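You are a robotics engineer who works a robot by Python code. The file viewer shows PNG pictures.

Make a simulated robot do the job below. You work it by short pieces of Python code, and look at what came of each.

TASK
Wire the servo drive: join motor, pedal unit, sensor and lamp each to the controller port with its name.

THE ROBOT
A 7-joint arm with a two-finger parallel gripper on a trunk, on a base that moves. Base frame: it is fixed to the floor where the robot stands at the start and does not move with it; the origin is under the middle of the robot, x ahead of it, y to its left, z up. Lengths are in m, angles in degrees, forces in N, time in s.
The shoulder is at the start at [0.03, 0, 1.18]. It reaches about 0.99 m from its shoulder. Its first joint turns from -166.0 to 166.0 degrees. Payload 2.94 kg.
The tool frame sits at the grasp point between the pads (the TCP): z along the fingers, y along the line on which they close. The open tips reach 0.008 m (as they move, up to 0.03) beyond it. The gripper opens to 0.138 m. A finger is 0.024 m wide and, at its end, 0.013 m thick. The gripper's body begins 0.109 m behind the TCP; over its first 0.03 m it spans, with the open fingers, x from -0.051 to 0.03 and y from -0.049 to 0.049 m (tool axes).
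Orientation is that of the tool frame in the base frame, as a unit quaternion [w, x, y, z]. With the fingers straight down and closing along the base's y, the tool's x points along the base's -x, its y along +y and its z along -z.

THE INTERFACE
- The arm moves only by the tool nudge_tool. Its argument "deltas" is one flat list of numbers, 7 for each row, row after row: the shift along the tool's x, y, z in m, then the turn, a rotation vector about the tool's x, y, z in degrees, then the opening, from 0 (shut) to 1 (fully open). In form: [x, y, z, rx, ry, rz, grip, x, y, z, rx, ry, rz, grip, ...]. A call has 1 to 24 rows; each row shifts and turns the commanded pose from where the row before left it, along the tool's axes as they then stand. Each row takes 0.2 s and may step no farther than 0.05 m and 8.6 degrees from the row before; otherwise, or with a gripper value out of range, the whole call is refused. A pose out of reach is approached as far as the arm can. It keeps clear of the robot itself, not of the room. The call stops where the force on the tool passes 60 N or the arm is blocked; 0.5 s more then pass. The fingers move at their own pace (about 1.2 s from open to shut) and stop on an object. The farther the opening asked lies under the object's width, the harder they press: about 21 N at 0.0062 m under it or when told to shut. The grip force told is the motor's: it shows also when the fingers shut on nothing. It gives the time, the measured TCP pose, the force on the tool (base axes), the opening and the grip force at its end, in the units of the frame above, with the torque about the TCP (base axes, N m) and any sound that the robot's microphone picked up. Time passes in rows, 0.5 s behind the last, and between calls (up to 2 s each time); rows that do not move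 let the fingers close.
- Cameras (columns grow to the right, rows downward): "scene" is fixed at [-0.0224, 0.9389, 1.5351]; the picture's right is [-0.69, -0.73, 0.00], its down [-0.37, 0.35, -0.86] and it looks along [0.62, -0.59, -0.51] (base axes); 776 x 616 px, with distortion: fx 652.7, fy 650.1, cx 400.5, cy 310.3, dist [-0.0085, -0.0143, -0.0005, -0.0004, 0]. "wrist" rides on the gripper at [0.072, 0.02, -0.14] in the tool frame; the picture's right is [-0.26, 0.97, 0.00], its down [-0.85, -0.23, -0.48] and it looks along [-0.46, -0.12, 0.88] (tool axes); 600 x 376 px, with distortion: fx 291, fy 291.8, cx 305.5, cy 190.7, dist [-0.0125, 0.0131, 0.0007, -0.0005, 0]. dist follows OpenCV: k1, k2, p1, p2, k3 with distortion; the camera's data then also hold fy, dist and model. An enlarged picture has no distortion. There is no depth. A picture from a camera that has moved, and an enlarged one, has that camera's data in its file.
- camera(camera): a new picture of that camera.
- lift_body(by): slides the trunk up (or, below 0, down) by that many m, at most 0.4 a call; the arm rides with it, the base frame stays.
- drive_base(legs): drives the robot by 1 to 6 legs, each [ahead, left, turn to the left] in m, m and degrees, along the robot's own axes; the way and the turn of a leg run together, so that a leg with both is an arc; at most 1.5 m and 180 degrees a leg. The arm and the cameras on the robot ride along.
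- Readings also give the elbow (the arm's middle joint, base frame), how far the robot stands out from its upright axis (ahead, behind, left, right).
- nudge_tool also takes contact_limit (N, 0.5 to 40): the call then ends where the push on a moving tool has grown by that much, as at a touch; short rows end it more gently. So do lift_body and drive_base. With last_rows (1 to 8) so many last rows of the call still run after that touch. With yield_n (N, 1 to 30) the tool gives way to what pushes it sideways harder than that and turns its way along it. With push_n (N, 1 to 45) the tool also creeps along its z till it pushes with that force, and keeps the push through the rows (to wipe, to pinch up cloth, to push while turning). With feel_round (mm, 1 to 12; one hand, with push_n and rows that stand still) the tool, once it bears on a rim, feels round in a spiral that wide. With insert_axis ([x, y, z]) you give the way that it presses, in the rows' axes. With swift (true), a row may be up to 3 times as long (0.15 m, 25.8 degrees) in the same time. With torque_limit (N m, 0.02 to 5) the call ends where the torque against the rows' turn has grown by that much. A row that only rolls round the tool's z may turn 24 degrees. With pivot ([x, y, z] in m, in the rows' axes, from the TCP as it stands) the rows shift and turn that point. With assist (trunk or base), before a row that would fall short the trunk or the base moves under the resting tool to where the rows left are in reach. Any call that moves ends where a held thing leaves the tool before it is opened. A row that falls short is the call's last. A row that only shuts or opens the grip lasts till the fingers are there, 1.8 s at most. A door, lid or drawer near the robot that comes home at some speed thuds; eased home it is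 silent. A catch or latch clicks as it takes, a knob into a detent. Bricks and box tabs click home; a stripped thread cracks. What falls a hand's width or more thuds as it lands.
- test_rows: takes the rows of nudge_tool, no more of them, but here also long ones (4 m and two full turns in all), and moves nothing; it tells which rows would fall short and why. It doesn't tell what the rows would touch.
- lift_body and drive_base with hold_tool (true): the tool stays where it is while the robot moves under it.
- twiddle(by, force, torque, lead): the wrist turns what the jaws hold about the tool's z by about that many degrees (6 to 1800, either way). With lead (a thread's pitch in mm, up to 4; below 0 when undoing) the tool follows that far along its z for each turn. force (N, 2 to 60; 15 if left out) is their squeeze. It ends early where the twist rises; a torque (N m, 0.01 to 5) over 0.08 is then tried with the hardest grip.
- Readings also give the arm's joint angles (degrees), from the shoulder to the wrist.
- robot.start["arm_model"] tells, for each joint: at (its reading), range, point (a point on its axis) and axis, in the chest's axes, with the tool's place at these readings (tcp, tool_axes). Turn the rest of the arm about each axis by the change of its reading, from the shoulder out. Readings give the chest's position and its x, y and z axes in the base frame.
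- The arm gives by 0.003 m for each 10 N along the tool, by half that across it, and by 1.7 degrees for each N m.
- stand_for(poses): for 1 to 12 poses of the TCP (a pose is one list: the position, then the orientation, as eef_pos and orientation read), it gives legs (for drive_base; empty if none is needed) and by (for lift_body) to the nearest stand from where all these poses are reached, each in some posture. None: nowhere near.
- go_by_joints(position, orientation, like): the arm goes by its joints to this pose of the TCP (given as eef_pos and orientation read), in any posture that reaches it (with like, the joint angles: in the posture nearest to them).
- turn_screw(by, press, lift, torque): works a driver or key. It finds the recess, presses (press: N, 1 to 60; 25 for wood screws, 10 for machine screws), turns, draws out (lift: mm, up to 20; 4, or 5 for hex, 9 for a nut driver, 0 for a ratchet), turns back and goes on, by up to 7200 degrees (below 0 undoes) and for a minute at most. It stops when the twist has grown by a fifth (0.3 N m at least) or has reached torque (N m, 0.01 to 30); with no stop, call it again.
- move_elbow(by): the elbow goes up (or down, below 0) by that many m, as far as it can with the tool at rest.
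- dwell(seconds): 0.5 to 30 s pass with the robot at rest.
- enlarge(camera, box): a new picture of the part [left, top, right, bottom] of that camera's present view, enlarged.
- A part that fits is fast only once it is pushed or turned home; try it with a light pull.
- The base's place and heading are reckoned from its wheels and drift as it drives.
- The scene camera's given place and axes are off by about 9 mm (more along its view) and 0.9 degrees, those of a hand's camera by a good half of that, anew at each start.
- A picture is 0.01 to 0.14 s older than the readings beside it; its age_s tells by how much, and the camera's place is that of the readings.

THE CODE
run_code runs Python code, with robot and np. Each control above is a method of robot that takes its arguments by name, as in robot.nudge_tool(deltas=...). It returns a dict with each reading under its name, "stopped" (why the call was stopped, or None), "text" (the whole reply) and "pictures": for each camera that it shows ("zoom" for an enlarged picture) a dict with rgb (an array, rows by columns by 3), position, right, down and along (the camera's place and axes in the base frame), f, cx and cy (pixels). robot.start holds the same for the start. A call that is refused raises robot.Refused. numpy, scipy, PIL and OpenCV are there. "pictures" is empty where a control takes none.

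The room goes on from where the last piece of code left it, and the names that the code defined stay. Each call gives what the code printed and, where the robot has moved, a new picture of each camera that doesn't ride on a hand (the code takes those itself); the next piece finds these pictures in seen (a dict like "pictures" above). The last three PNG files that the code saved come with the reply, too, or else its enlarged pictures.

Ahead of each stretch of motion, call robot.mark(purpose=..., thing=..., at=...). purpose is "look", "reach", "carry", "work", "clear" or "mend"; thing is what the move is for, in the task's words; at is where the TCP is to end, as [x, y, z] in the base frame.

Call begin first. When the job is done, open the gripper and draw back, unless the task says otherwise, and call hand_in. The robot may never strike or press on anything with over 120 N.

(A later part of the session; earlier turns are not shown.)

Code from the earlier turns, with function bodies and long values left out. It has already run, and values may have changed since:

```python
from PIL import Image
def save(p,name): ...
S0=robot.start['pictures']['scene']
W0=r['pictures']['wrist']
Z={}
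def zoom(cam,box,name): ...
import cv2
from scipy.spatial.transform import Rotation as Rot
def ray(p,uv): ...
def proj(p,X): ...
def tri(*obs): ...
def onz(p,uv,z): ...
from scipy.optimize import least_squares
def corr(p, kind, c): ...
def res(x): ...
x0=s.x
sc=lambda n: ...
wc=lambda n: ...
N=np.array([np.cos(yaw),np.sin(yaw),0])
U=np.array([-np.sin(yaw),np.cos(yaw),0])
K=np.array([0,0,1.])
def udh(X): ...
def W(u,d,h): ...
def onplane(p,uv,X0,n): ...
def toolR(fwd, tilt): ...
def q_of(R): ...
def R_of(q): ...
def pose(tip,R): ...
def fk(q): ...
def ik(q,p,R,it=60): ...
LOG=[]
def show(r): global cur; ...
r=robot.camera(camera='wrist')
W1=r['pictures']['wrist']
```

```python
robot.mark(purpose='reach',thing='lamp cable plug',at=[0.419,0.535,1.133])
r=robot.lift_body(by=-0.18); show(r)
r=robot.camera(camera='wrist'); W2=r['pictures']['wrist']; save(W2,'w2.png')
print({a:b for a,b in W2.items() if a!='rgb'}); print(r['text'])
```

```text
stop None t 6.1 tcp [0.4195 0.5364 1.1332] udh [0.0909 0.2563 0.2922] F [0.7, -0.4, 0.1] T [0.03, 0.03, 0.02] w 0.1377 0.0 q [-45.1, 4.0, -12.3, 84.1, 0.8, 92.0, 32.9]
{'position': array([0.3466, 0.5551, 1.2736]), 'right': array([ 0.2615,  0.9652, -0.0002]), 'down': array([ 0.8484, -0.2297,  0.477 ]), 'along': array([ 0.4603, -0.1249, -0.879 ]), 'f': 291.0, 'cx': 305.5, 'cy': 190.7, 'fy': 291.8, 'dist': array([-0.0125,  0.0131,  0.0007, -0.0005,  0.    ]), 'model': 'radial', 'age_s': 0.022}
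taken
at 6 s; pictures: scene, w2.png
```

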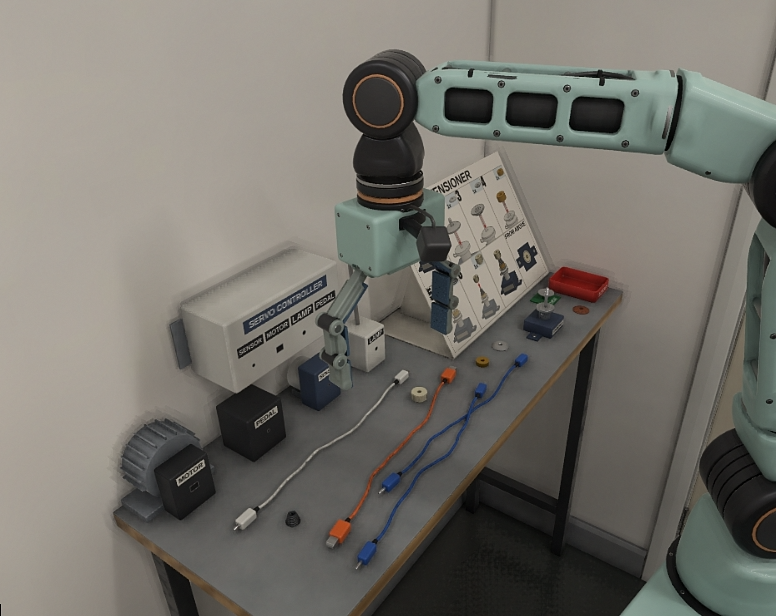

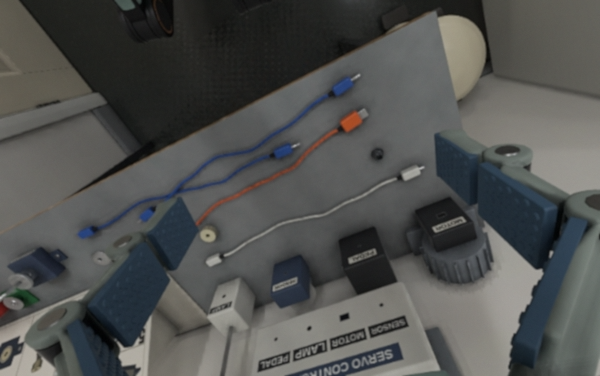

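```python
zoom('wrist',[180,220,340,320],'w2a')
zoom('wrist',[260,275,420,375],'w2b')
_=zoom('wrist',[330,160,490,260],'w2c')
```

```text
at 6 s; pictures: w2a.png, w2b.png, w2c.png
```

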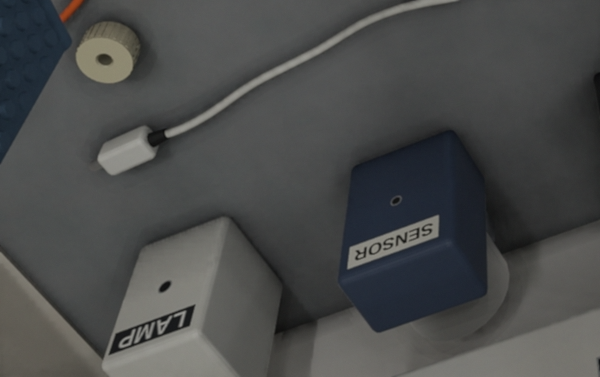

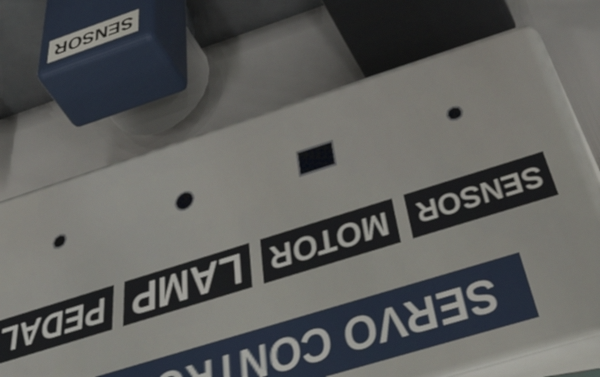

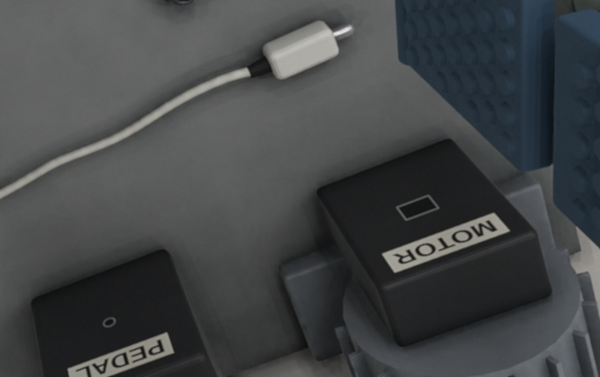

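```python
zoom('wrist',[250,65,410,165],'w2d')
zoom('wrist',[70,170,230,270],'w2e')
_=zoom('scene',[290,180,490,400],'zg2')
```

```text
at 6 s; pictures: w2d.png, w2e.png, zg2.png
```

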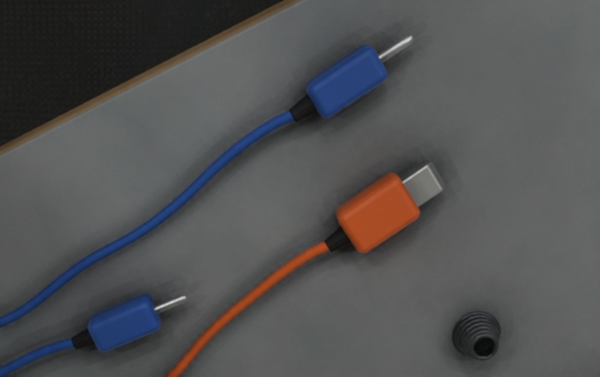

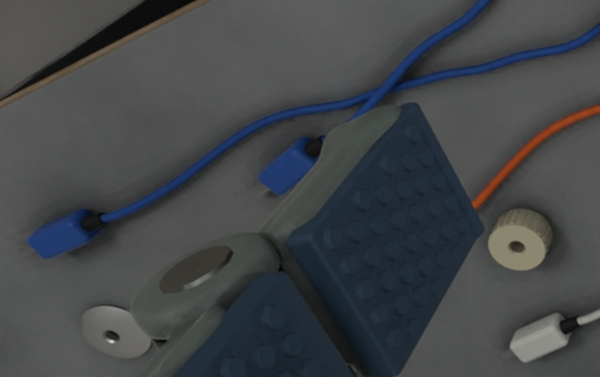

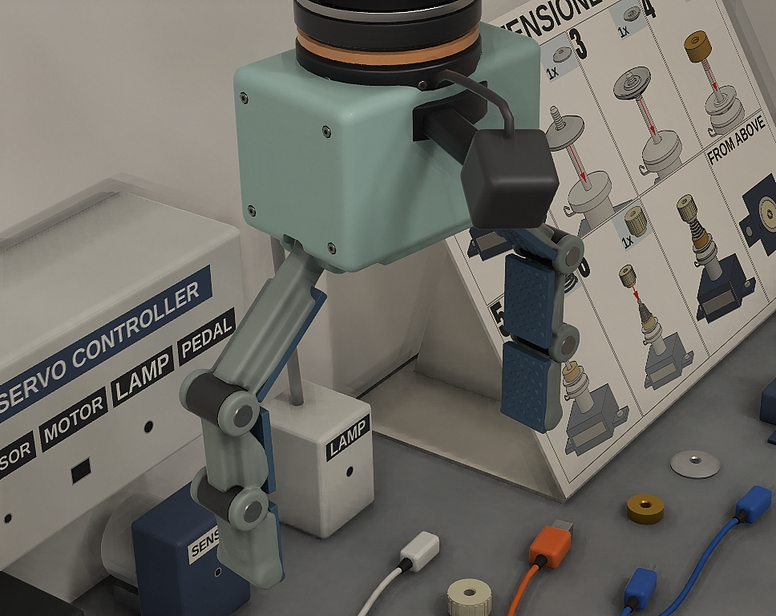

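```python
def Rcam(p):
    R=np.array([p['right'],p['down'],p['along']],float).T
    a,_,b=np.linalg.svd(R); return a@b
# nominal mount of the wrist camera in the tool frame
rd=[(robot.start,W0),(LOG[0],W1),(LOG[1],W2)]
MR=Rot.from_matrix([R_of(r['orientation']).T@Rcam(p) for r,p in rd]).mean().as_matrix()
MT=np.array([0.0722,0.0196,-0.1402])
print(MR.T,[R_of(r['orientation']).T@(p['position']-np.array(r['eef_pos'])) for r,p in rd])
STOP={}
def addstop(name,r,p,loose=False):
    Rt=Rot.from_matrix([Rcam(p)@MR.T,R_of(r['orientation'])]).mean(weights=[2,1]).as_matrix()
    t=0.5*(np.array(r['eef_pos'])+p['position']-Rt@MT)
    STOP[name]=dict(t=t,R=Rt,loose=loose)
addstop('s0',*rd[0],loose=True);addstop('s1',*rd[1]);addstop('s2',*rd[2])
def norm_xy(p,uv):
    o,d=ray(p,uv); c=np.array([p['right'],p['down'],p['along']],float)
    v=np.linalg.solve(c.T,d); return v[:2]/v[2]
OBS=[]  # (camera, stop, landmark, xy, sigma)
def ob(pic,cam,stop,d,sig=1.0):
    for k,uv in d.items(): OBS.append((cam,stop,k,norm_xy(Z[pic],uv),sig/Z[pic]['f']))
ob('z1','s',None,{'lamp':(680,404),'sensor':(486,551),'cpedal':(477,278),'clamp':(385,338),'cmotor':(286,403),'csensor':(179,472)},1.3)
ob('z2','s',None,{'motor':(329,410),'pedal':(612,193)},1.3)
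ob('za','s',None,{'At':(343,557),'Ab':(449,407),'Bt':(460,169),'Bb':(574,66),'Ob':(309,300)},3.5)
ob('zc','s',None,{'Wt':(155,404),'Wb':(316,260),'spring':(531,296)},3.5)
ob('zb','s',None,{'knob':(190,315),'brass':(496,162),'disc':(583,86)},1.5)
ob('zb','s',None,{'W2b':(70,274),'O2b':(309,267),'A2b':(469,341),'B2b':(656,188)},3)
ob('wa','w','s0',{'At':(376,53),'Ab':(284,105),'Bt':(181,238),'Bb':(96,271),'Ob':(287,199),'Wt':(489,302),'Wb':(409,335),'spring':(384,270)},1.5)
ob('wb','w','s0',{'knob':(443,206),'brass':(188,249),'disc':(89,289),'W2b':(463,275),'O2b':(347,219),'A2b':(312,120),'B2b':(120,185)},1.2)
ob('wc','w','s0',{'lamp':(125,190),'sensor':(232,149),'cpedal':(273,218),'clamp':(327,200),'motor':(492,49)})
ob('w1a','w','s1',{'lamp':(73,244),'sensor':(279,160),'pedal':(518,61),'cpedal':(253,317),'clamp':(356,277),'cmotor':(462,236),'csensor':(573,193),'knob':(25,33)})
ob('w1b','w','s1',{'motor':(414,124),'pedal':(153.5,232),'csensor':(208.5,364)})
ob('w1c','w','s1',{'knob':(475,204),'disc':(112,294),'W2b':(525,281),'O2b':(381,218),'A2b':(312,108),'B2b':(114,181)},1.3)
ob('w1d','w','s1',{'At':(338,37),'Ab':(243,100),'Bt':(154,259),'Bb':(59,297),'Ob':(273,212),'Wt':(550,335),'spring':(404,298)},1.5)
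ob('w2a','w','s2',{'lamp':(165,287),'sensor':(396,200.5),'knob':(105,59),'W2b':(166,134)})
ob('w2b','w','s2',{'cpedal':(59.5,241),'clamp':(184.5,200.5),'cmotor':(316,158),'csensor':(455,113)})
ob('w2c','w','s2',{'motor':(417.5,207.5),'pedal':(109.5,322.5),'Wt':(353,30),'Wb':(249,71)},1.2)
ob('w2d','w','s2',{'At':(412,38),'Ab':(292,116),'Bt':(185,298),'Bb':(73,343),'Ob':(327,245),'spring':(483,346)},1.5)
ob('w2e','w','s2',{'knob':(516,246),'disc':(111,336),'B2b':(102,219)},1.3)
# marks on the gripper (names begin with g_): fixed in the tool frame
ob('zg','s','s0',{'g_l1':(240,106),'g_l2':(367,118)},1.2); ob('zg','s','s0',{'g_p1':(400,472),'g_p2':(465,485)},2.5)
ob('zg1','s','s1',{'g_u1':(201,15),'g_u2':(292,23),'g_l1':(211,162),'g_l2':(299,178)},1.2); ob('zg1','s','s1',{'g_p1':(487,480),'g_p2':(533,493)},2.5)
ob('zg2','s','s2',{'g_u1':(244,97),'g_u2':(326,131),'g_l1':(251,211),'g_l2':(331,248)},1.2); ob('zg2','s','s2',{'g_p1':(501,416),'g_p2':(544,432)},2.5)
ob('w2e','w','s2',{'g_p2':(415,102),'g_p1':(483,222)},5)
LM={'g_l1':np.array([-0.02,0.049,-0.12]),'g_l2':np.array([0.02,0.049,-0.12]),'g_u1':np.array([-0.02,0.049,-0.17]),'g_u2':np.array([0.02,0.049,-0.17]),'g_p1':np.array([-0.012,-0.069,0.008]),'g_p2':np.array([0.012,-0.069,0.008])}
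SR=Rcam(S0);ST=np.array(S0['position'])
CAL=dict(s=x0[:6].copy(),w=np.zeros(6),stop={})
def toolpose(name,c=None):
    s=STOP[name]; c=CAL['stop'].get(name,np.zeros(6)) if c is None else c
    return s['t']+c[:3], Rot.from_rotvec(c[3:]).as_matrix()@s['R']
def campose(cam,stop,cs=None,cw=None,tp=None):
    if cam=='s':
        c=CAL['s'] if cs is None else cs
        return ST+SR@c[:3], SR@Rot.from_rotvec(c[3:]).as_matrix()
    c=CAL['w'] if cw is None else cw
    t,R=toolpose(stop) if tp is None else tp
    return t+R@(MT+MR@c[:3]), R@MR@Rot.from_rotvec(c[3:]).as_matrix()
PORTS=['lamp','sensor','pedal','motor','cpedal','clamp','cmotor','csensor']
EXTRA=[]
def BA(verbose=True):
    for k in {o[2] for o in OBS}-set(LM):
        A=np.zeros((3,3));b=np.zeros(3)
        for cam,st,kk,xy,sg in OBS:
            if kk==k:
                o,R=campose(cam,st);d=R@np.r_[xy,1];d/=np.linalg.norm(d)
                if k.startswith('g_'):
                    t,Rt=toolpose(st);o=Rt.T@(o-t);d=Rt.T@d
                M=np.eye(3)-np.outer(d,d);A+=M;b+=M@o
        LM[k]=np.linalg.lstsq(A,b,rcond=None)[0]
    ks=sorted({o[2] for o in OBS});ss=sorted({o[1] for o in OBS if o[1]})
    x=np.r_[CAL['s'],CAL['w'],np.concatenate([CAL['stop'].get(s,np.zeros(6)) for s in ss]),np.concatenate([LM[k] for k in ks])]
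    def unpack(x):
        return x[:6],x[6:12],{s:x[12+6*i:18+6*i] for i,s in enumerate(ss)},{k:x[12+6*len(ss)+3*i:15+6*len(ss)+3*i] for i,k in enumerate(ks)}
    def f(x,det=False):
        cs,cw,st,lm=unpack(x)
        tp={s:toolpose(s,st[s]) for s in ss}; cp={s:campose('w',s,cw=cw,tp=tp[s]) for s in ss}; cS=campose('s',None,cs=cs)
        out=[]
        for cam,s,k,xy,sg in OBS:
            X=lm[k]
            if k.startswith('g_'): X=tp[s][0]+tp[s][1]@X
            o,R=cS if cam=='s' else cp[s]; v=(X-o)@R
            out.append((v[:2]/v[2]-xy)/sg)
        if det: return np.array(out)
        out+=[cs[:3]/0.008,cs[3:]/np.radians(0.7),cw[:3]/0.004,cw[3:]/np.radians(0.4)]
        for s in ss:
            out+=[st[s][:3]/(np.array([.004,.004,.0006]) if STOP[s]['loose'] else 0.0005),st[s][3:]/np.radians([.07,.07,.3] if STOP[s]['loose'] else .07)]
        out.append([(lm['g_p1'][0]+lm['g_p2'][0])/0.001,(lm['g_p1'][1]+0.0689)/0.001,(lm['g_p2'][1]+0.0689)/0.001,(lm['g_p1'][2]-0.008)/0.001,(lm['g_p2'][2]-0.008)/0.001])
        zl=np.array([lm[k][2] for k in PORTS[:4]]);zh=np.array([lm[k][2] for k in PORTS[4:]])
        out+=[(zl-zl.mean())/0.0006,(zh-zh.mean())/0.0003]
        for e in EXTRA: out.append(e(lm))
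        return np.concatenate(out)
    s=least_squares(f,x,x_scale=0.003,loss='soft_l1',f_scale=2,max_nfev=25)
    CAL['s'],CAL['w'],st,lm=unpack(s.x);CAL['stop'].update(st);LM.update(lm)
    C=np.linalg.inv(s.jac.T@s.jac);sd=np.sqrt(np.diag(C));SD=unpack(sd)
    d=f(s.x,True)
    if verbose:
        print('rms',np.sqrt((d**2).mean()),'bad',[(OBS[i][:3],np.round(d[i],1)) for i in range(len(d)) if np.abs(d[i]).max()>3])
        print('scene',CAL['s'][:3],np.degrees(CAL['s'][3:]),'wrist',CAL['w'][:3],np.degrees(CAL['w'][3:]),'sd',SD[1][:3],np.degrees(SD[1][3:]))
    return SD[3]
SDL=BA()
for k in LM: print(k,LM[k],udh(LM[k]) if k[:2]!='g_' else '',SDL[k])
print(CAL['stop'])
```

```text
[[-0.2609  0.9654  0.    ]
 [-0.8489 -0.2294 -0.4761]
 [-0.4596 -0.1243  0.8794]] [array([ 0.0725,  0.0184, -0.1394]), array([ 0.0738,  0.0202, -0.1413]), array([ 0.0729,  0.0187, -0.1404])]
rms 0.3384804959226225 bad []
scene [-0.0037  0.0073  0.007 ] [ 0.5648 -0.1075  1.1826] wrist [-0.0012 -0.0017  0.0048] [ 0.1578  0.5236 -0.0096] sd [0.0012 0.001  0.0017] [0.202  0.1804 0.2702]
g_l1 [-0.0213  0.0487 -0.1226]  [0.0015 0.0017 0.0012]
g_l2 [ 0.0205  0.0484 -0.1222]  [0.0015 0.0017 0.0012]
g_u1 [-0.0216  0.0482 -0.1646]  [0.0021 0.0019 0.0013]
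g_u2 [ 0.0207  0.0485 -0.1645]  [0.002  0.0019 0.0013]
g_p1 [-0.0118 -0.0686  0.0079]  [0.0007 0.0009 0.0008]
g_p2 [ 0.0118 -0.0691  0.0076]  [0.0007 0.0009 0.0008]
W2b [0.6578 0.3195 0.8496] [-0.1665  0.0624  0.0086] [0.0023 0.0021 0.0027]
cpedal [0.7012 0.4195 1.0067] [-0.0763  0.0012  0.1657] [0.002  0.0021 0.0021]
Bb [0.4935 0.4616 0.8485] [0.0036 0.1975 0.0075] [0.0018 0.0016 0.0026]
B2b [0.5424 0.1293 0.8493] [-0.3319  0.2112  0.0083] [0.0025 0.0022 0.0026]
O2b [0.6003 0.257  0.8492] [-0.2172  0.1305  0.0082] [0.0024 0.0021 0.0028]
lamp [0.7249 0.2993 0.8817] [-0.1988  0.0002  0.0407] [0.0025 0.0025 0.0025]
Wt [0.5744 0.6914 0.8491] [0.2145 0.0753 0.0081] [0.0024 0.0019 0.0027]
Ob [0.4804 0.5712 0.849 ] [0.1138 0.19   0.008 ] [0.0019 0.0016 0.0026]
motor [0.6478 0.7019 0.8814] [0.2111 0.0012 0.0404] [0.0025 0.0021 0.0025]
spring [0.535  0.6235 0.8571] [0.155  0.1266 0.0161] [0.0021 0.0017 0.0026]
disc [0.608  0.0887 0.8455] [-0.384   0.1542  0.0045] [0.0028 0.0025 0.0027]
clamp [0.6916 0.4704 1.0066] [-0.0245  0.0012  0.1656] [0.0019 0.002  0.0021]
csensor [0.672  0.5724 1.0066] [0.0793 0.0015 0.1656] [0.002  0.0019 0.0021]
At [0.4138 0.6164 0.848 ] [0.1706 0.247  0.007 ] [0.0019 0.0016 0.0025]
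Ab [0.4286 0.5687 0.8487] [0.1209 0.2414 0.0077] [0.0018 0.0016 0.0026]
sensor [0.7006 0.4271 0.8816] [-0.0687  0.0004  0.0406] [0.0023 0.0022 0.0025]
brass [0.5951 0.1575 0.849 ] [-0.314   0.1541  0.008 ] [0.0026 0.0023 0.0026]
cmotor [0.6817 0.5213 1.0066] [0.0274 0.0014 0.1656] [0.002  0.002  0.0021]
Bt [0.4872 0.5112 0.8484] [0.0536 0.1945 0.0074] [0.0018 0.0016 0.0026]
Wb [0.5829 0.6467 0.8489] [0.1689 0.0753 0.0079] [0.0023 0.0019 0.0027]
A2b [0.531  0.2498 0.8503] [-0.2114  0.2     0.0093] [0.0022 0.0019 0.0026]
pedal [0.6743 0.5644 0.8816] [0.0711 0.0008 0.0406] [0.0022 0.002  0.0025]
knob [0.6022 0.314  0.8579] [-0.1616  0.118   0.0169] [0.0021 0.0019 0.0025]
{'s0': array([-0.0004,  0.0008,  0.    ,  0.0002, -0.0004,  0.001 ]), 's1': array([ 0.0003, -0.0003,  0.0002, -0.0003, -0.0004, -0.    ]), 's2': array([-0.0003,  0.0003, -0.0002,  0.0003,  0.0008,  0.0001])}
at 6 s; pictures: none, as the robot has not moved
```

```python
from PIL import ImageDraw
def cal(pic,cam,stop=None):
    p=dict(Z[pic]); o,R=campose(cam,stop); p['position']=o; p['right'],p['down'],p['along']=R.T; return p
DIM={'w':dict(L=0.028,Wd=0.014,H=0.014,pin=0.010,r=0.00275,boot=0.008),'b':dict(L=0.028,Wd=0.013,H=0.013,pin=0.014,r=0.00175,boot=0.008),'o':dict(L=0.028,Wd=0.019,H=0.016,pin=0.012,r=0.004,boot=0.008)}
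def plugR(yawdeg,pitch=0,roll=0): return Rot.from_euler('ZYX',[yawdeg,-pitch,roll],degrees=True).as_matrix()
def plug_lines(c,R,kind):
    D=DIM[kind];a,b,h=D['L']/2,D['Wd']/2,D['H']/2;Ls=[]
    for s in(-1,1):
        for t in(-1,1):
            Ls+=[([-a,s*b,t*h],[a,s*b,t*h]),([s*a,-b,t*h],[s*a,b,t*h]),([s*a,t*b,-h],[s*a,t*b,h])]
    Ls+=[([a,0,0],[a+D['pin'],0,0]),([-a,0,0],[-a-D['boot'],0,0])]
    return [(c+R@np.array(p),c+R@np.array(q)) for p,q in Ls]
def overlay(p,lines,name,pts=(),scale=1):
    im=Image.fromarray(p['rgb']); im=im.resize((im.width*scale,im.height*scale),Image.BICUBIC); d=ImageDraw.Draw(im)
    g=lambda X:tuple((proj(p,X)+0.5)*scale-0.5)
    for a,b in lines: d.line([g(a),g(b)],fill=(0,255,0),width=1)
    for X in pts:
        u,v=g(X); d.line([(u-5,v),(u+5,v)],fill=(255,0,0)); d.line([(u,v-5),(u,v+5)],fill=(255,0,0))
    im.save(name)
def zoomat(cam,X,name,stop=None,mag=6):
    base=dict(S0 if cam=='s' else W0); o,R=campose(cam,stop); base['position']=o; base['right'],base['down'],base['along']=R.T
    u,v=proj(base,X); Wd,H=(776,616) if cam=='s' else (600,376); w,h=Wd/mag,H/mag
    l=min(max(u-w/2,0),Wd-w);t=min(max(v-h/2,0),H-h)
    zoom('scene' if cam=='s' else 'wrist',[int(round(l)),int(round(t)),int(round(l+w)),int(round(t+h))],name); return cal(name,cam,stop)
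ZT=0.8415
p=cal('w2a','w','s2'); a=onz(p,(147,134),ZT+0.014); b=onz(p,(103,153),ZT+0.014); print(udh(a),udh(b),np.degrees(np.arctan2(*(b-a)[[1,0]])))
ps=cal('zb','s'); a=onz(ps,(85,241),ZT+0.014); b=onz(ps,(124,213),ZT+0.014); print(udh(a),udh(b),np.degrees(np.arctan2(*(b-a)[[1,0]])))
yw=-84; c=LM['W2b']+plugR(yw)[:,0]*0.022; c[2]=ZT+0.007
p1=zoomat('w',c,'t1','s2'); p2=zoomat('s',c,'t2')
overlay(p1,plug_lines(c,plugR(yw),'w'),'t1.png',scale=2); overlay(p2,plug_lines(c,plugR(yw),'w'),'t2.png')
```

```text
[-0.1706  0.0703  0.0145] [-0.1967  0.0696  0.0145] -77.81042875838686
[-0.1796  0.06    0.0145] [-0.2016  0.0618  0.0145] -83.79125834617993
at 6 s; pictures: t1.png, t2.png
```

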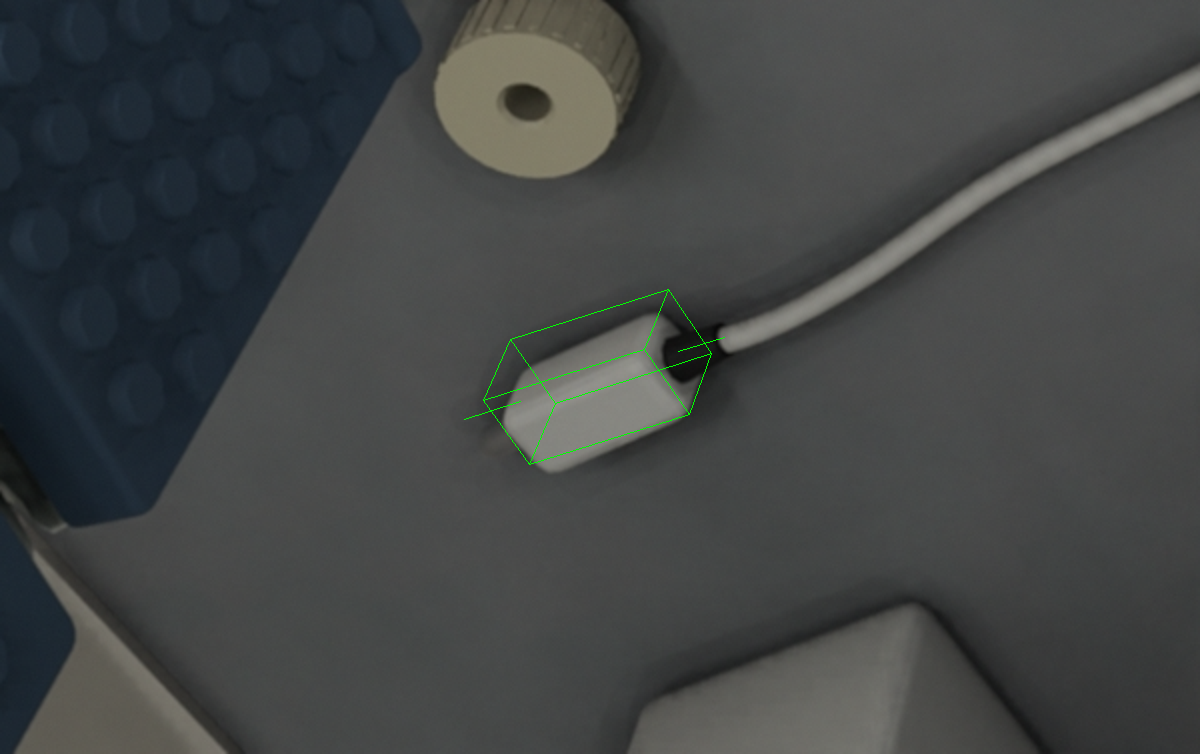

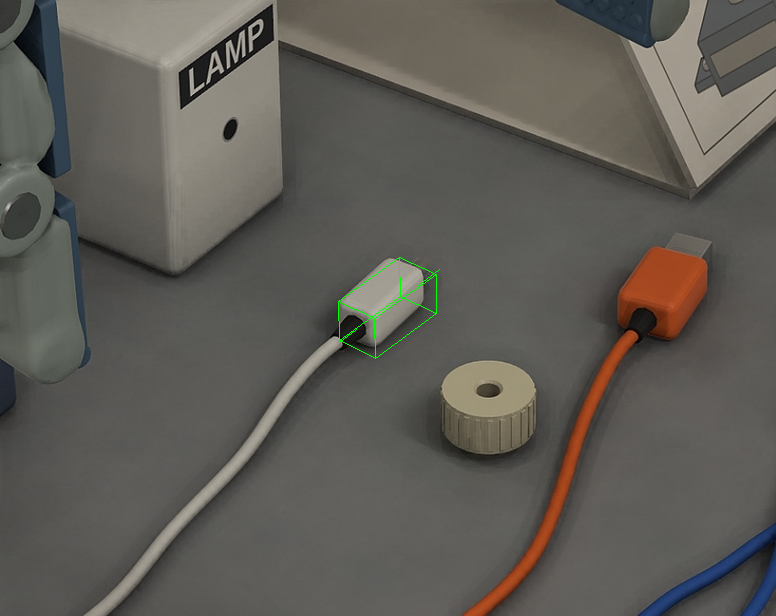

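```python
def seg(p,X,kind,op=None,thr=None):
    rgb=cv2.GaussianBlur(p['rgb'],(0,0),0.8).astype(float);R_,G_,B_=rgb[...,0],rgb[...,1],rgb[...,2]
    uv=proj(p,X);mm=p['f']/((X-p['position'])@p['along'])*0.001
    yy,xx=np.mgrid[:rgb.shape[0],:rgb.shape[1]];rr=np.hypot(xx-uv[0],yy-uv[1])/mm
    if kind=='b': sc_=(B_-R_)/(B_+R_+20); t=0.2
    elif kind=='o': sc_=(R_-B_)/(B_+R_+20); t=0.28
    else:
        sc_=rgb.mean(2); bg=np.median(sc_[(rr>18)&(rr<26)]); t=bg*1.08
    m=((sc_>(thr or t))&(rr<24)).astype(np.uint8)
    k=int((op or 7)*mm)|1; mo=cv2.morphologyEx(m,cv2.MORPH_OPEN,cv2.getStructuringElement(cv2.MORPH_ELLIPSE,(k,k)))
    n,lab=cv2.connectedComponents(mo); i=min(range(1,n),key=lambda i:rr[lab==i].min())
    k2=int(1.2*mm)*2+1; m=cv2.dilate((lab==i).astype(np.uint8),cv2.getStructuringElement(cv2.MORPH_ELLIPSE,(k2,k2)))&m
    return np.argwhere(m)[:,::-1].astype(float)
ANG=np.linspace(0,2*np.pi,48,endpoint=False);DIRS=np.c_[np.cos(ANG),np.sin(ANG)]
SG=np.array([[i,j,k] for i in(-1,1) for j in(-1,1) for k in(-1,1)])
def support(p,c,R,dims,r):
    C=c+(SG*(np.array(dims)/2-r))@R.T; v=C-p['position']; z=v@p['along']
    uv=np.c_[v@p['right']/z*p['f']+p['cx'],v@p['down']/z*p['f']+p['cy']]
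    return (uv@DIRS.T+(r*p['f']/z)[:,None]).max(0)
def fitplug(views,c,yw,kind,free_dims=False,zsig=0.002,tsig=2,**kw):
    D=DIM[kind];hs=[(seg(p,c,kind,**kw)@DIRS.T).max(0)+0.5 for p in views]
    d0=np.array([D['L'],D['Wd'],D['H'],D.get('rr',0.002)])
    def f(x):
        R=plugR(*x[3:6]);o=[]
        for i,(p,h) in enumerate(zip(views,hs)):
            mm=p['f']/((c-p['position'])@p['along'])*0.001
            o.append((support(p,x[:3],R,x[6:9],x[9])+DIRS@x[10+2*i:12+2*i]*mm-h)/mm/0.4)
        o+=[[(x[2]-c[2])/zsig,x[4]/tsig,x[5]/tsig],(x[6:10]-d0)/(0.003 if free_dims else 1e-5),x[10:]/0.3]
        return np.concatenate(o)
    s=least_squares(f,np.r_[c,yw,0,0,d0,np.zeros(2*len(views))],x_scale=np.r_[[.001]*3,1,1,1,[.001]*4,np.ones(2*len(views))],loss='soft_l1')
    x=s.x;print('plug',x[:3],'udh',udh(x[:3]),'ypr',x[3:6],'dims',x[6:10],'off',x[10:],'rms',round(np.sqrt(np.mean(s.fun**2))*0.4,2))
    return x[:3],x[3:6]
c=LM['W2b']+plugR(-77)[:,0]*0.021
cW2,aW2=fitplug([p1,p2],c,-77,'w',True)
for k,t,b,kind in [('Wl','Wt','Wb','w'),('Al','At','Ab','b'),('Bl','Bt','Bb','b'),('Ol',None,'Ob','o')]:
    dv=(LM[t]-LM[b]) if t else U+0.2*(-N); yw=np.degrees(np.arctan2(dv[1],dv[0])); c=LM[b]+plugR(yw)[:,0]*0.022
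    print(k,yw,np.linalg.norm(dv)); fitplug([zoomat('w',c,'t3','s2'),zoomat('s',c,'t4')],c,yw,kind,True)
overlay(p1,plug_lines(cW2,plugR(*aW2),'w'),'t1.png',scale=1)
```

```text
plug [0.663  0.2965 0.8495] udh [-0.19    0.0615  0.0085] ypr [-78.2093   1.8543   0.3639] dims [0.0258 0.0144 0.0132 0.0028] off [-0.1834 -0.0042 -0.1906  0.1017] rms 0.58
Wl 100.78023127267838 0.045581321016213976
plug [0.5784 0.6694 0.8493] udh [0.1921 0.0755 0.0083] ypr [102.5581  -0.4555  -0.2788] dims [0.0285 0.0142 0.0141 0.0035] off [-0.1196 -0.098  -0.1613 -0.0466] rms 0.29
Al 107.1843957600822 0.04999813114788354
plug [0.4221 0.5908 0.8479] udh [0.1438 0.2437 0.0069] ypr [108.8325   0.7646  -0.35  ] dims [0.0284 0.014  0.0147 0.0034] off [-0.2443 -0.1124 -0.3282 -0.0076] rms 0.17
Bl 97.28623630554239 0.05009004744868703
plug [0.4908 0.4845 0.8479] udh [0.0266 0.1958 0.0069] ypr [98.6725 -0.0522 -0.1501] dims [0.0282 0.0142 0.0143 0.0035] off [-0.2038 -0.0652 -0.2417  0.0305] rms 0.17
Ol 112.00993247402022 1.019803902718557
plug [0.473  0.5928 0.8485] udh [0.1364 0.1932 0.0075] ypr [111.1114  -0.0102  -1.0089] dims [0.0285 0.0195 0.0146 0.0038] off [-0.1631 -0.0679 -0.1977  0.007 ] rms 0.49
at 6 s; pictures: t3.png, t4.png, t1.png
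```

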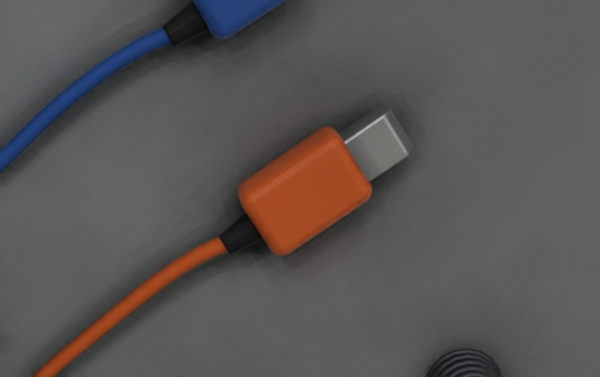

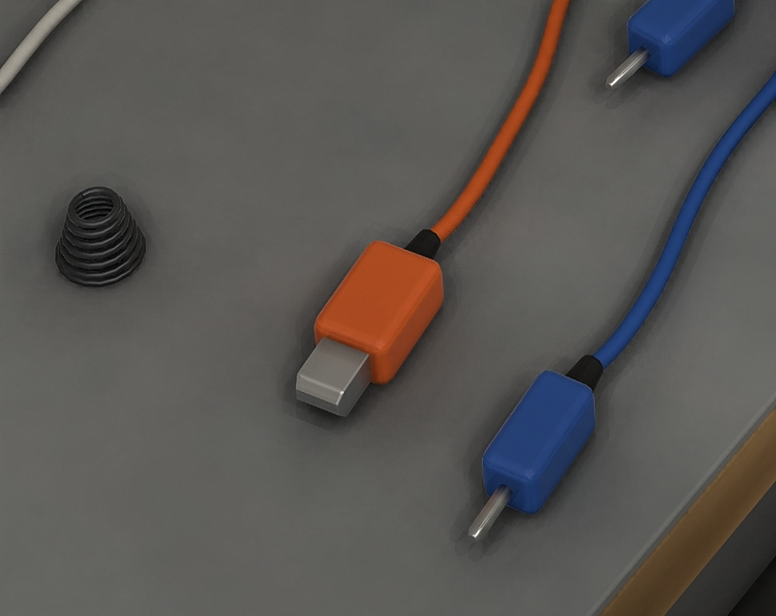

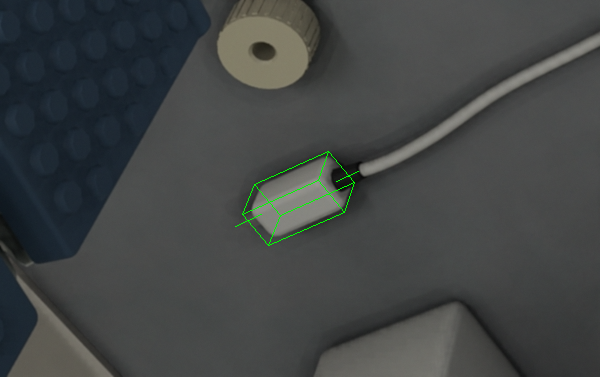

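```python
from scipy.interpolate import CubicSpline, PchipInterpolator
from scipy.spatial.transform import Slerp
for k in 'wb': DIM[k].update(Wd=0.0142,H=0.0142,L=0.0282,rr=0.0033)
DIM['o'].update(Wd=0.0193,H=0.0143,L=0.0283,rr=0.0035)
TIP=0.029; GR=1.0; NS=3; HERE='s2'
def here(): return toolpose(HERE)
def mkrows(t,R,seq):
    rows=[]
    for t2,R2,g in seq:
        rows+=list(R.T@(t2-t))+list(np.degrees(Rot.from_matrix(R.T@R2).as_rotvec()))+[g]; t,R=t2,R2
    return [float(a) for a in rows]
def plan(wps,step=0.04,turn=7.5,nmin=2,start=None,ease=0.5):
    # wps: (finger tip point, R, grip); smooth curve through them
    t,R=start or here()
    Ps=np.array([t+R[:,2]*TIP]+[w[0] for w in wps]);Rs=Rot.from_matrix([R]+[w[1] for w in wps]);Gs=[GR]+[w[2] for w in wps]
    an=np.degrees((Rs[:-1].inv()*Rs[1:]).magnitude())
    L=np.maximum(np.maximum(np.linalg.norm(np.diff(Ps,axis=0),axis=1)/step,an/turn),1e-3);s=np.r_[0,np.cumsum(L)]
    B=np.array([U,N,K]);cs=PchipInterpolator(s,Ps@B.T) if len(s)>2 else (lambda a:np.array([np.interp(a,s,(Ps@B.T)[:,i]) for i in range(3)]));sl=Slerp(s,Rs)
    for n in range(max(nmin,int(np.ceil(s[-1]))),200):
        a=np.arange(1,n+1)/n; w=min(0.5,1.5/n); vv=np.minimum(1,np.minimum(a-0.5/n,1-a+0.5/n)/w*(1-ease)+ease*0.5); a=np.cumsum(vv)/vv.sum()*s[-1]; a[-1]=s[-1]; a=np.minimum(a,s[-1])
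        seq=[]
        for b in a:
            Rb=sl(b).as_matrix(); seq.append((cs(b)@B-Rb[:,2]*TIP,Rb,float(Gs[min(np.searchsorted(s,b-1e-9),len(Gs)-1)])))
        rows=np.array(mkrows(t,R,seq)).reshape(-1,7)
        if np.linalg.norm(rows[:,:3],axis=1).max()<=min(0.049,step*1.22) and np.linalg.norm(rows[:,3:6],axis=1).max()<=8.5: return rows,seq
def snap(r=None):
    global NS,HERE,WP
    rr=robot.camera(camera='wrist'); WP=rr['pictures']['wrist']; HERE='s%d'%NS; NS+=1
    addstop(HERE,r or cur,WP); Z['W'+HERE]=WP
    t,R=here(); print(HERE,'tip udh',udh(t+R[:,2]*TIP)); return WP
def run(rows,**kw):
    global GR
    rows=np.array(rows).reshape(-1,7)
    for i in range(0,len(rows),24):
        r=robot.nudge_tool(deltas=[float(a) for a in rows[i:i+24].ravel()],**kw); show(r); GR=float(rows[i:i+24][-1,6])
        ex=[l for l in r['text'].split('\n') if not any(l.startswith(k) for k in('time','eef_pos','orientation','force:','wrist_torque','gripper_','joint an','elbow','trunk tr','robot x','stands','chest'))]
        if ex: print(ex)
        if r['stopped']: break
    save(snap(r),'w.png'); return r
def test(rows):
    print(len(rows),'rows;',robot.test_rows(deltas=[float(a) for a in np.array(rows)[:24].ravel()])['text'])
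def mark(purpose,thing,seq): robot.mark(purpose=purpose,thing=thing,at=[round(float(a),4) for a in seq[-1][0]])
G=lambda w:w/0.138
Rg=toolR(plugR(-78)[:,0],25)
pre=np.array([0.663,0.2962,0.8485])+K*0.045+U*0.012-N*0.012
rows,seq=plan([(pre,Rg,G(0.032))]); test(rows)
mark('reach','lamp cable plug',seq); r=run(rows)
print('err',here()[0]-seq[-1][0],np.degrees(Rot.from_matrix(here()[1]@seq[-1][1].T).as_rotvec()))
```

```text
12 rows; every row is in reach
stop None t 9.0 tcp [0.6467 0.3176 0.9195] udh [-0.1663  0.0737  0.0785] F [0.3, 0.6, 0.4] T [0.01, 0.03, -0.02] w 0.0316 0.0 q [-31.7, 36.0, -29.3, 82.3, -9.4, 63.8, 89.5]
["joints allow a turn about the tool's z of: [120.0, -280.0]"]
s3 tip udh [-0.1787  0.0739  0.0523]
err [-0.0001 -0.0003 -0.0002] [-0.2754  0.164   0.0298]
at 9 s; pictures: scene, w.png
```

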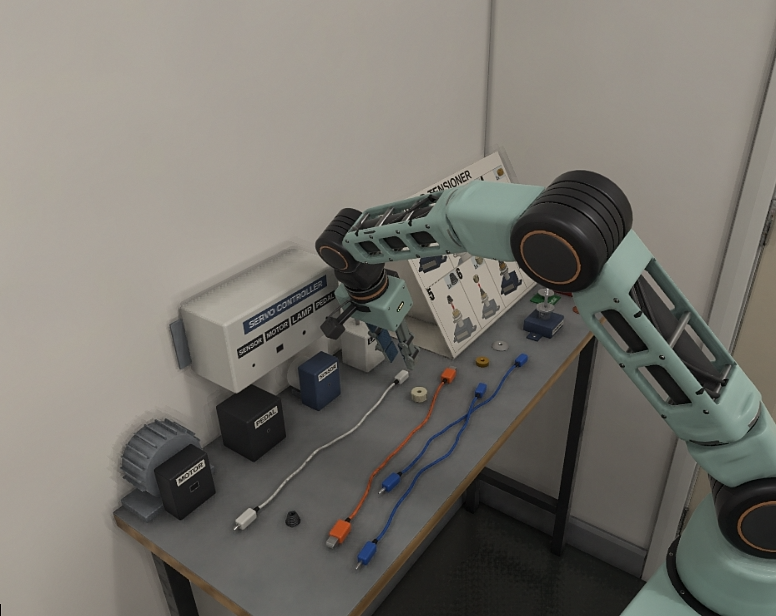

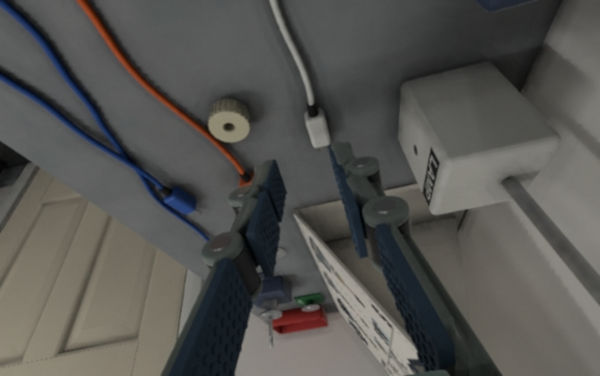

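```python
zoom('wrist',[200,80,430,224],'w3a')
zoom('scene',[310,270,440,410],'s3a')
_=zoom('wrist',[255,120,375,215],'w3b')
```

```text
at 9 s; pictures: w3a.png, s3a.png, w3b.png
```

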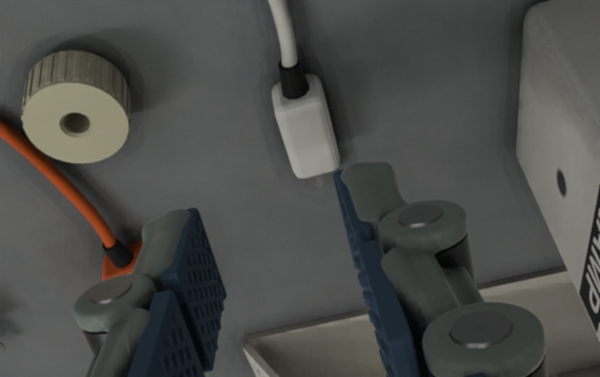

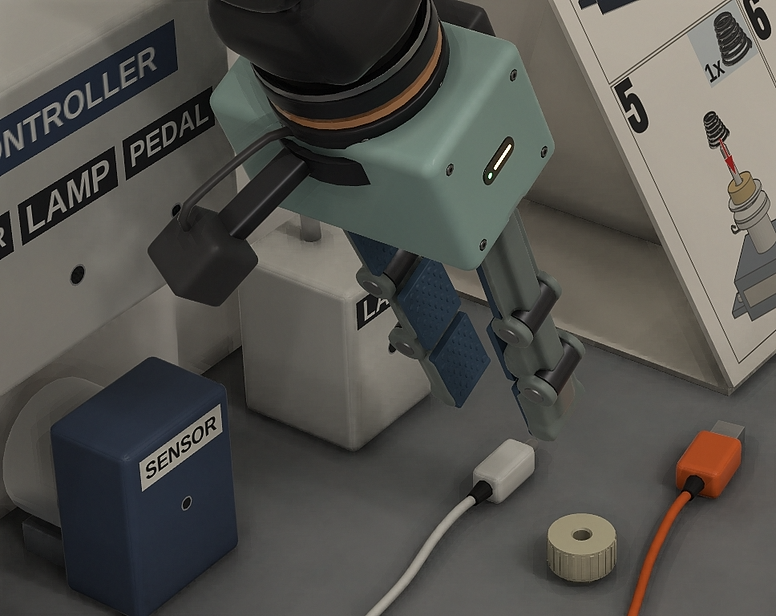

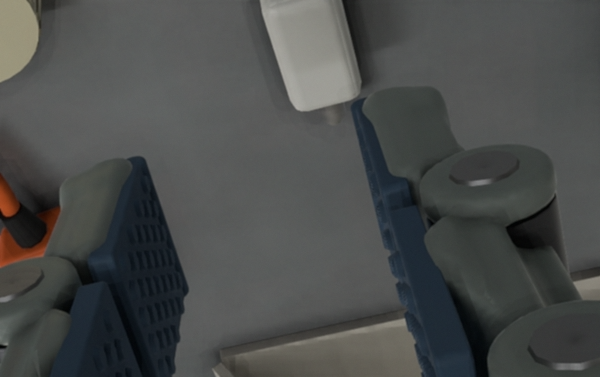

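```python
ob('w3a','w','s3',{'knob':(74.5,123),'lamp':(561,183)},1.0); ob('w3a','w','s3',{'W2b':(289,65),'O2b':(110,244)},2.5)
ob('w3b','w','s3',{'g_q2':(351,101)},4); ob('s3a','s','s3',{'g_q2':(460,408)},2.5)
ob('s3a','s','s3',{'g_m_u2':(450,169),'g_m_u1':(513,75),'g_m_l1':(544,152),'g_m_l2':(483,245)},1.2)
for a in ['u1','u2','l1','l2']: LM['g_m_'+a]=LM['g_'+a]*[1,-1,1]
EXTRA.append(lambda lm:np.concatenate([(lm['g_m_'+a]-lm['g_'+a]*[1,-1,1])/0.0003 for a in ['u1','u2','l1','l2']]))
SDL=BA()
for k in LM:
    if k in PORTS+['knob','W2b','Ab','g_q2','g_p1','g_p2','g_l1','g_l2']: print(k,LM[k],udh(LM[k]) if k[:2]!='g_' else '',SDL[k])
t,R=here(); p=cal('w3b','w','s3')
for uv,y in [((143,157),-0.0158),((188,289),-0.0158),((351,101),0.0158)]:
    print(R.T@(onplane(p,uv,t+R[:,1]*y,R[:,1])-t))
c,a=fitplug([zoomat('w',cW2,'t1','s3',4),cal('s3a','s')],np.r_[cW2[:2],0.8482],-78,'w')
overlay(cal('t1','w','s3'),plug_lines(c,plugR(*a),'w'),'t1.png',scale=2)
```

```text
rms 0.33110526652822997 bad []
scene [-0.0031  0.0055  0.0074] [ 0.4144 -0.1029  1.148 ] wrist [-0.002 -0.001  0.006] [0.2859 0.5257 0.0137] sd [0.0007 0.0009 0.0012] [0.1251 0.1288 0.205 ]
g_l1 [-0.0215  0.0478 -0.1223]  [0.0009 0.0009 0.001 ]
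g_l2 [ 0.0203  0.0475 -0.1221]  [0.0009 0.0009 0.001 ]
g_p1 [-0.0117 -0.0689  0.008 ]  [0.0007 0.0007 0.0008]
g_p2 [ 0.0118 -0.0695  0.0077]  [0.0007 0.0007 0.0008]
W2b [0.6577 0.3187 0.8478] [-0.1673  0.0627  0.0068] [0.001  0.0013 0.0016]
cpedal [0.7012 0.4187 1.0052] [-0.0771  0.0014  0.1642] [0.001  0.0013 0.0013]
lamp [0.7246 0.2986 0.8799] [-0.1994  0.0006  0.0389] [0.0011 0.0016 0.0015]
motor [0.648  0.7012 0.8798] [0.2105 0.0012 0.0388] [0.0019 0.0014 0.0016]
clamp [0.6916 0.4696 1.0051] [-0.0253  0.0013  0.1641] [0.0011 0.0012 0.0013]
csensor [0.6722 0.5715 1.0052] [0.0785 0.0015 0.1642] [0.0013 0.0012 0.0013]
Ab [0.4284 0.568  0.8477] [0.1203 0.2417 0.0067] [0.0013 0.001  0.0018]
sensor [0.7005 0.4263 0.8799] [-0.0695  0.0006  0.0389] [0.0012 0.0014 0.0015]
cmotor [0.6819 0.5205 1.0051] [0.0265 0.0015 0.1641] [0.0012 0.0012 0.0013]
pedal [0.6743 0.5636 0.88  ] [0.0703 0.0009 0.039 ] [0.0015 0.0013 0.0016]
knob [0.6019 0.3133 0.8565] [-0.1622  0.1185  0.0155] [0.0007 0.001  0.0013]
g_q2 [0.0119 0.0164 0.0283]  [0.0013 0.0008 0.0026]
[ 0.0116 -0.0158  0.0279]
[-0.0121 -0.0158  0.0282]
[-0.0425  0.0158  0.1786]
plug [0.6665 0.2886 0.8426] udh [-0.1985  0.0596  0.0016] ypr [-73.8648 -10.6118   5.5794] dims [0.0282 0.0142 0.0142 0.0033] off [-2.5675 -0.0192 -2.6104 -0.0753] rms 0.8
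at 9 s; pictures: t1.png
```

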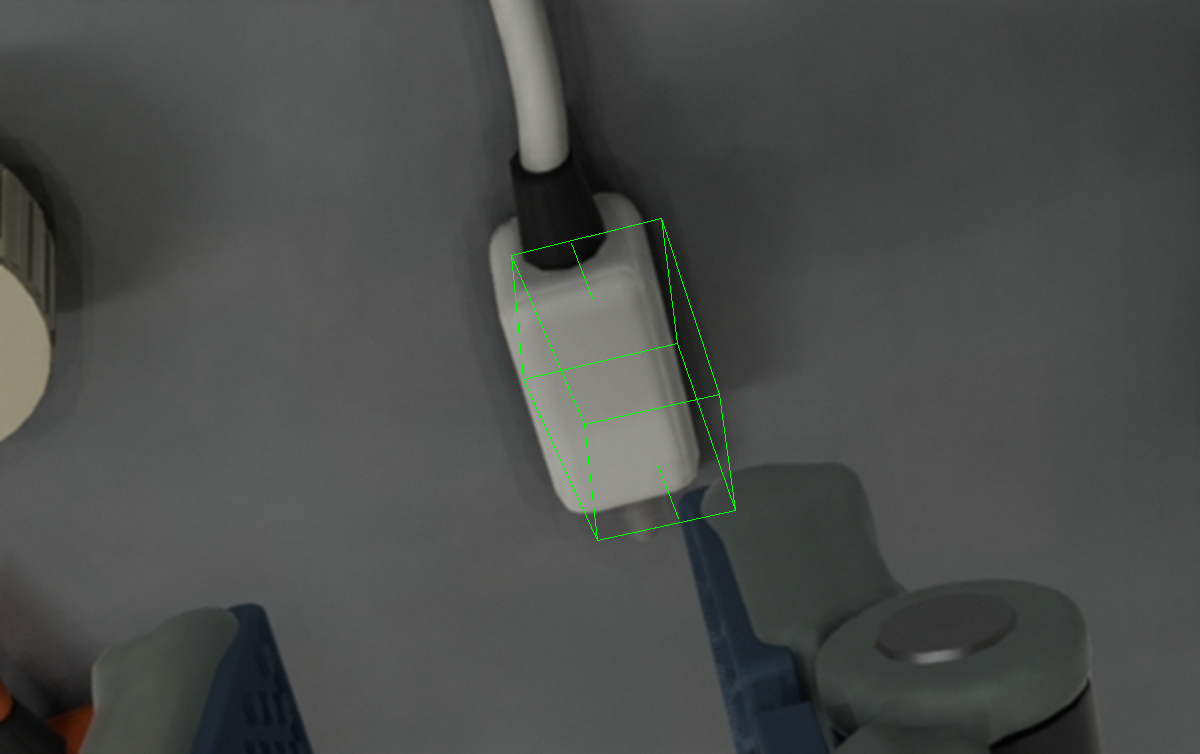

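```python
def seg(p,X,kind,op=None,thr=None,frac=0.3,excl=None):
    rgb=cv2.GaussianBlur(p['rgb'],(0,0),0.8).astype(float);R_,G_,B_=rgb[...,0],rgb[...,1],rgb[...,2]
    uv=proj(p,X);mm=p['f']/((X-p['position'])@p['along'])*0.001
    yy,xx=np.mgrid[:rgb.shape[0],:rgb.shape[1]];rr=np.hypot(xx-uv[0],yy-uv[1])/mm
    if kind=='b': sc_=(B_-G_)/(B_+G_+10); t=0.17
    elif kind=='o': sc_=(R_-B_)/(B_+R_+20); t=0.28
    else:
        sc_=rgb[...,0]; bg=np.median(sc_[(rr>18)&(rr<26)]); top=np.percentile(sc_[rr<6],70); t=bg+frac*(top-bg)
    m=((sc_>(thr or t))&(rr<24)).astype(np.uint8)
    k=int((op or 5.5)*mm)|1; mo=cv2.morphologyEx(m,cv2.MORPH_OPEN,cv2.getStructuringElement(cv2.MORPH_ELLIPSE,(k,k)))
    n,lab=cv2.connectedComponents(mo); i=min(range(1,n),key=lambda i:rr[lab==i].min())
    k2=int(1.5*mm)*2+1; m=cv2.dilate((lab==i).astype(np.uint8),cv2.getStructuringElement(cv2.MORPH_ELLIPSE,(k2,k2)))&m
    p['hull']=cv2.convexHull(np.argwhere(m)[:,::-1].astype(np.int32).copy())[:,0]
    return p['hull'].astype(float)
def panel(views,c,R,kind,name,pts=(),half=0.03):
    ims=[]
    for p in views:
        uv=proj(p,c);h=half*p['f']/((c-p['position'])@p['along']);s=350/h
        im=Image.fromarray(p['rgb']).transform((700,700),Image.AFFINE,(1/s,0,uv[0]+0.5-h,0,1/s,uv[1]+0.5-h),Image.BICUBIC);d=ImageDraw.Draw(im)
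        g2=lambda q:tuple((np.array(q)-uv+h)*s);g=lambda X:g2(proj(p,X))
        if 'hull' in p: d.line([g2(q) for q in list(p['hull'])+[p['hull'][0]]],fill=(255,0,255))
        if kind:
            for a,b in plug_lines(c,R,kind): d.line([g(a),g(b)],fill=(0,255,0))
        for X in pts:
            u,v=g(X); d.line([(u-6,v),(u+6,v)],fill=(255,0,0)); d.line([(u,v-6),(u,v+6)],fill=(255,0,0))
        ims.append(np.array(im))
    Image.fromarray(np.hstack(ims)).save(name)
V=[cal('t1','w','s3'),cal('s3a','s')]
c,a=fitplug(V,np.array([0.6628,0.2965,0.8473]),-78,'w',tsig=0.5)
panel(V,c,plugR(*a),'w','t1.png')
```

```text
plug [0.6721 0.2822 0.8358] udh [-0.2058  0.0553 -0.0052] ypr [-73.5412  -5.544    0.2827] dims [0.0282 0.0142 0.0142 0.0033] off [-6.9717 -0.0457 -3.516  -0.0917] rms 1.31
at 9 s; pictures: t1.png
```

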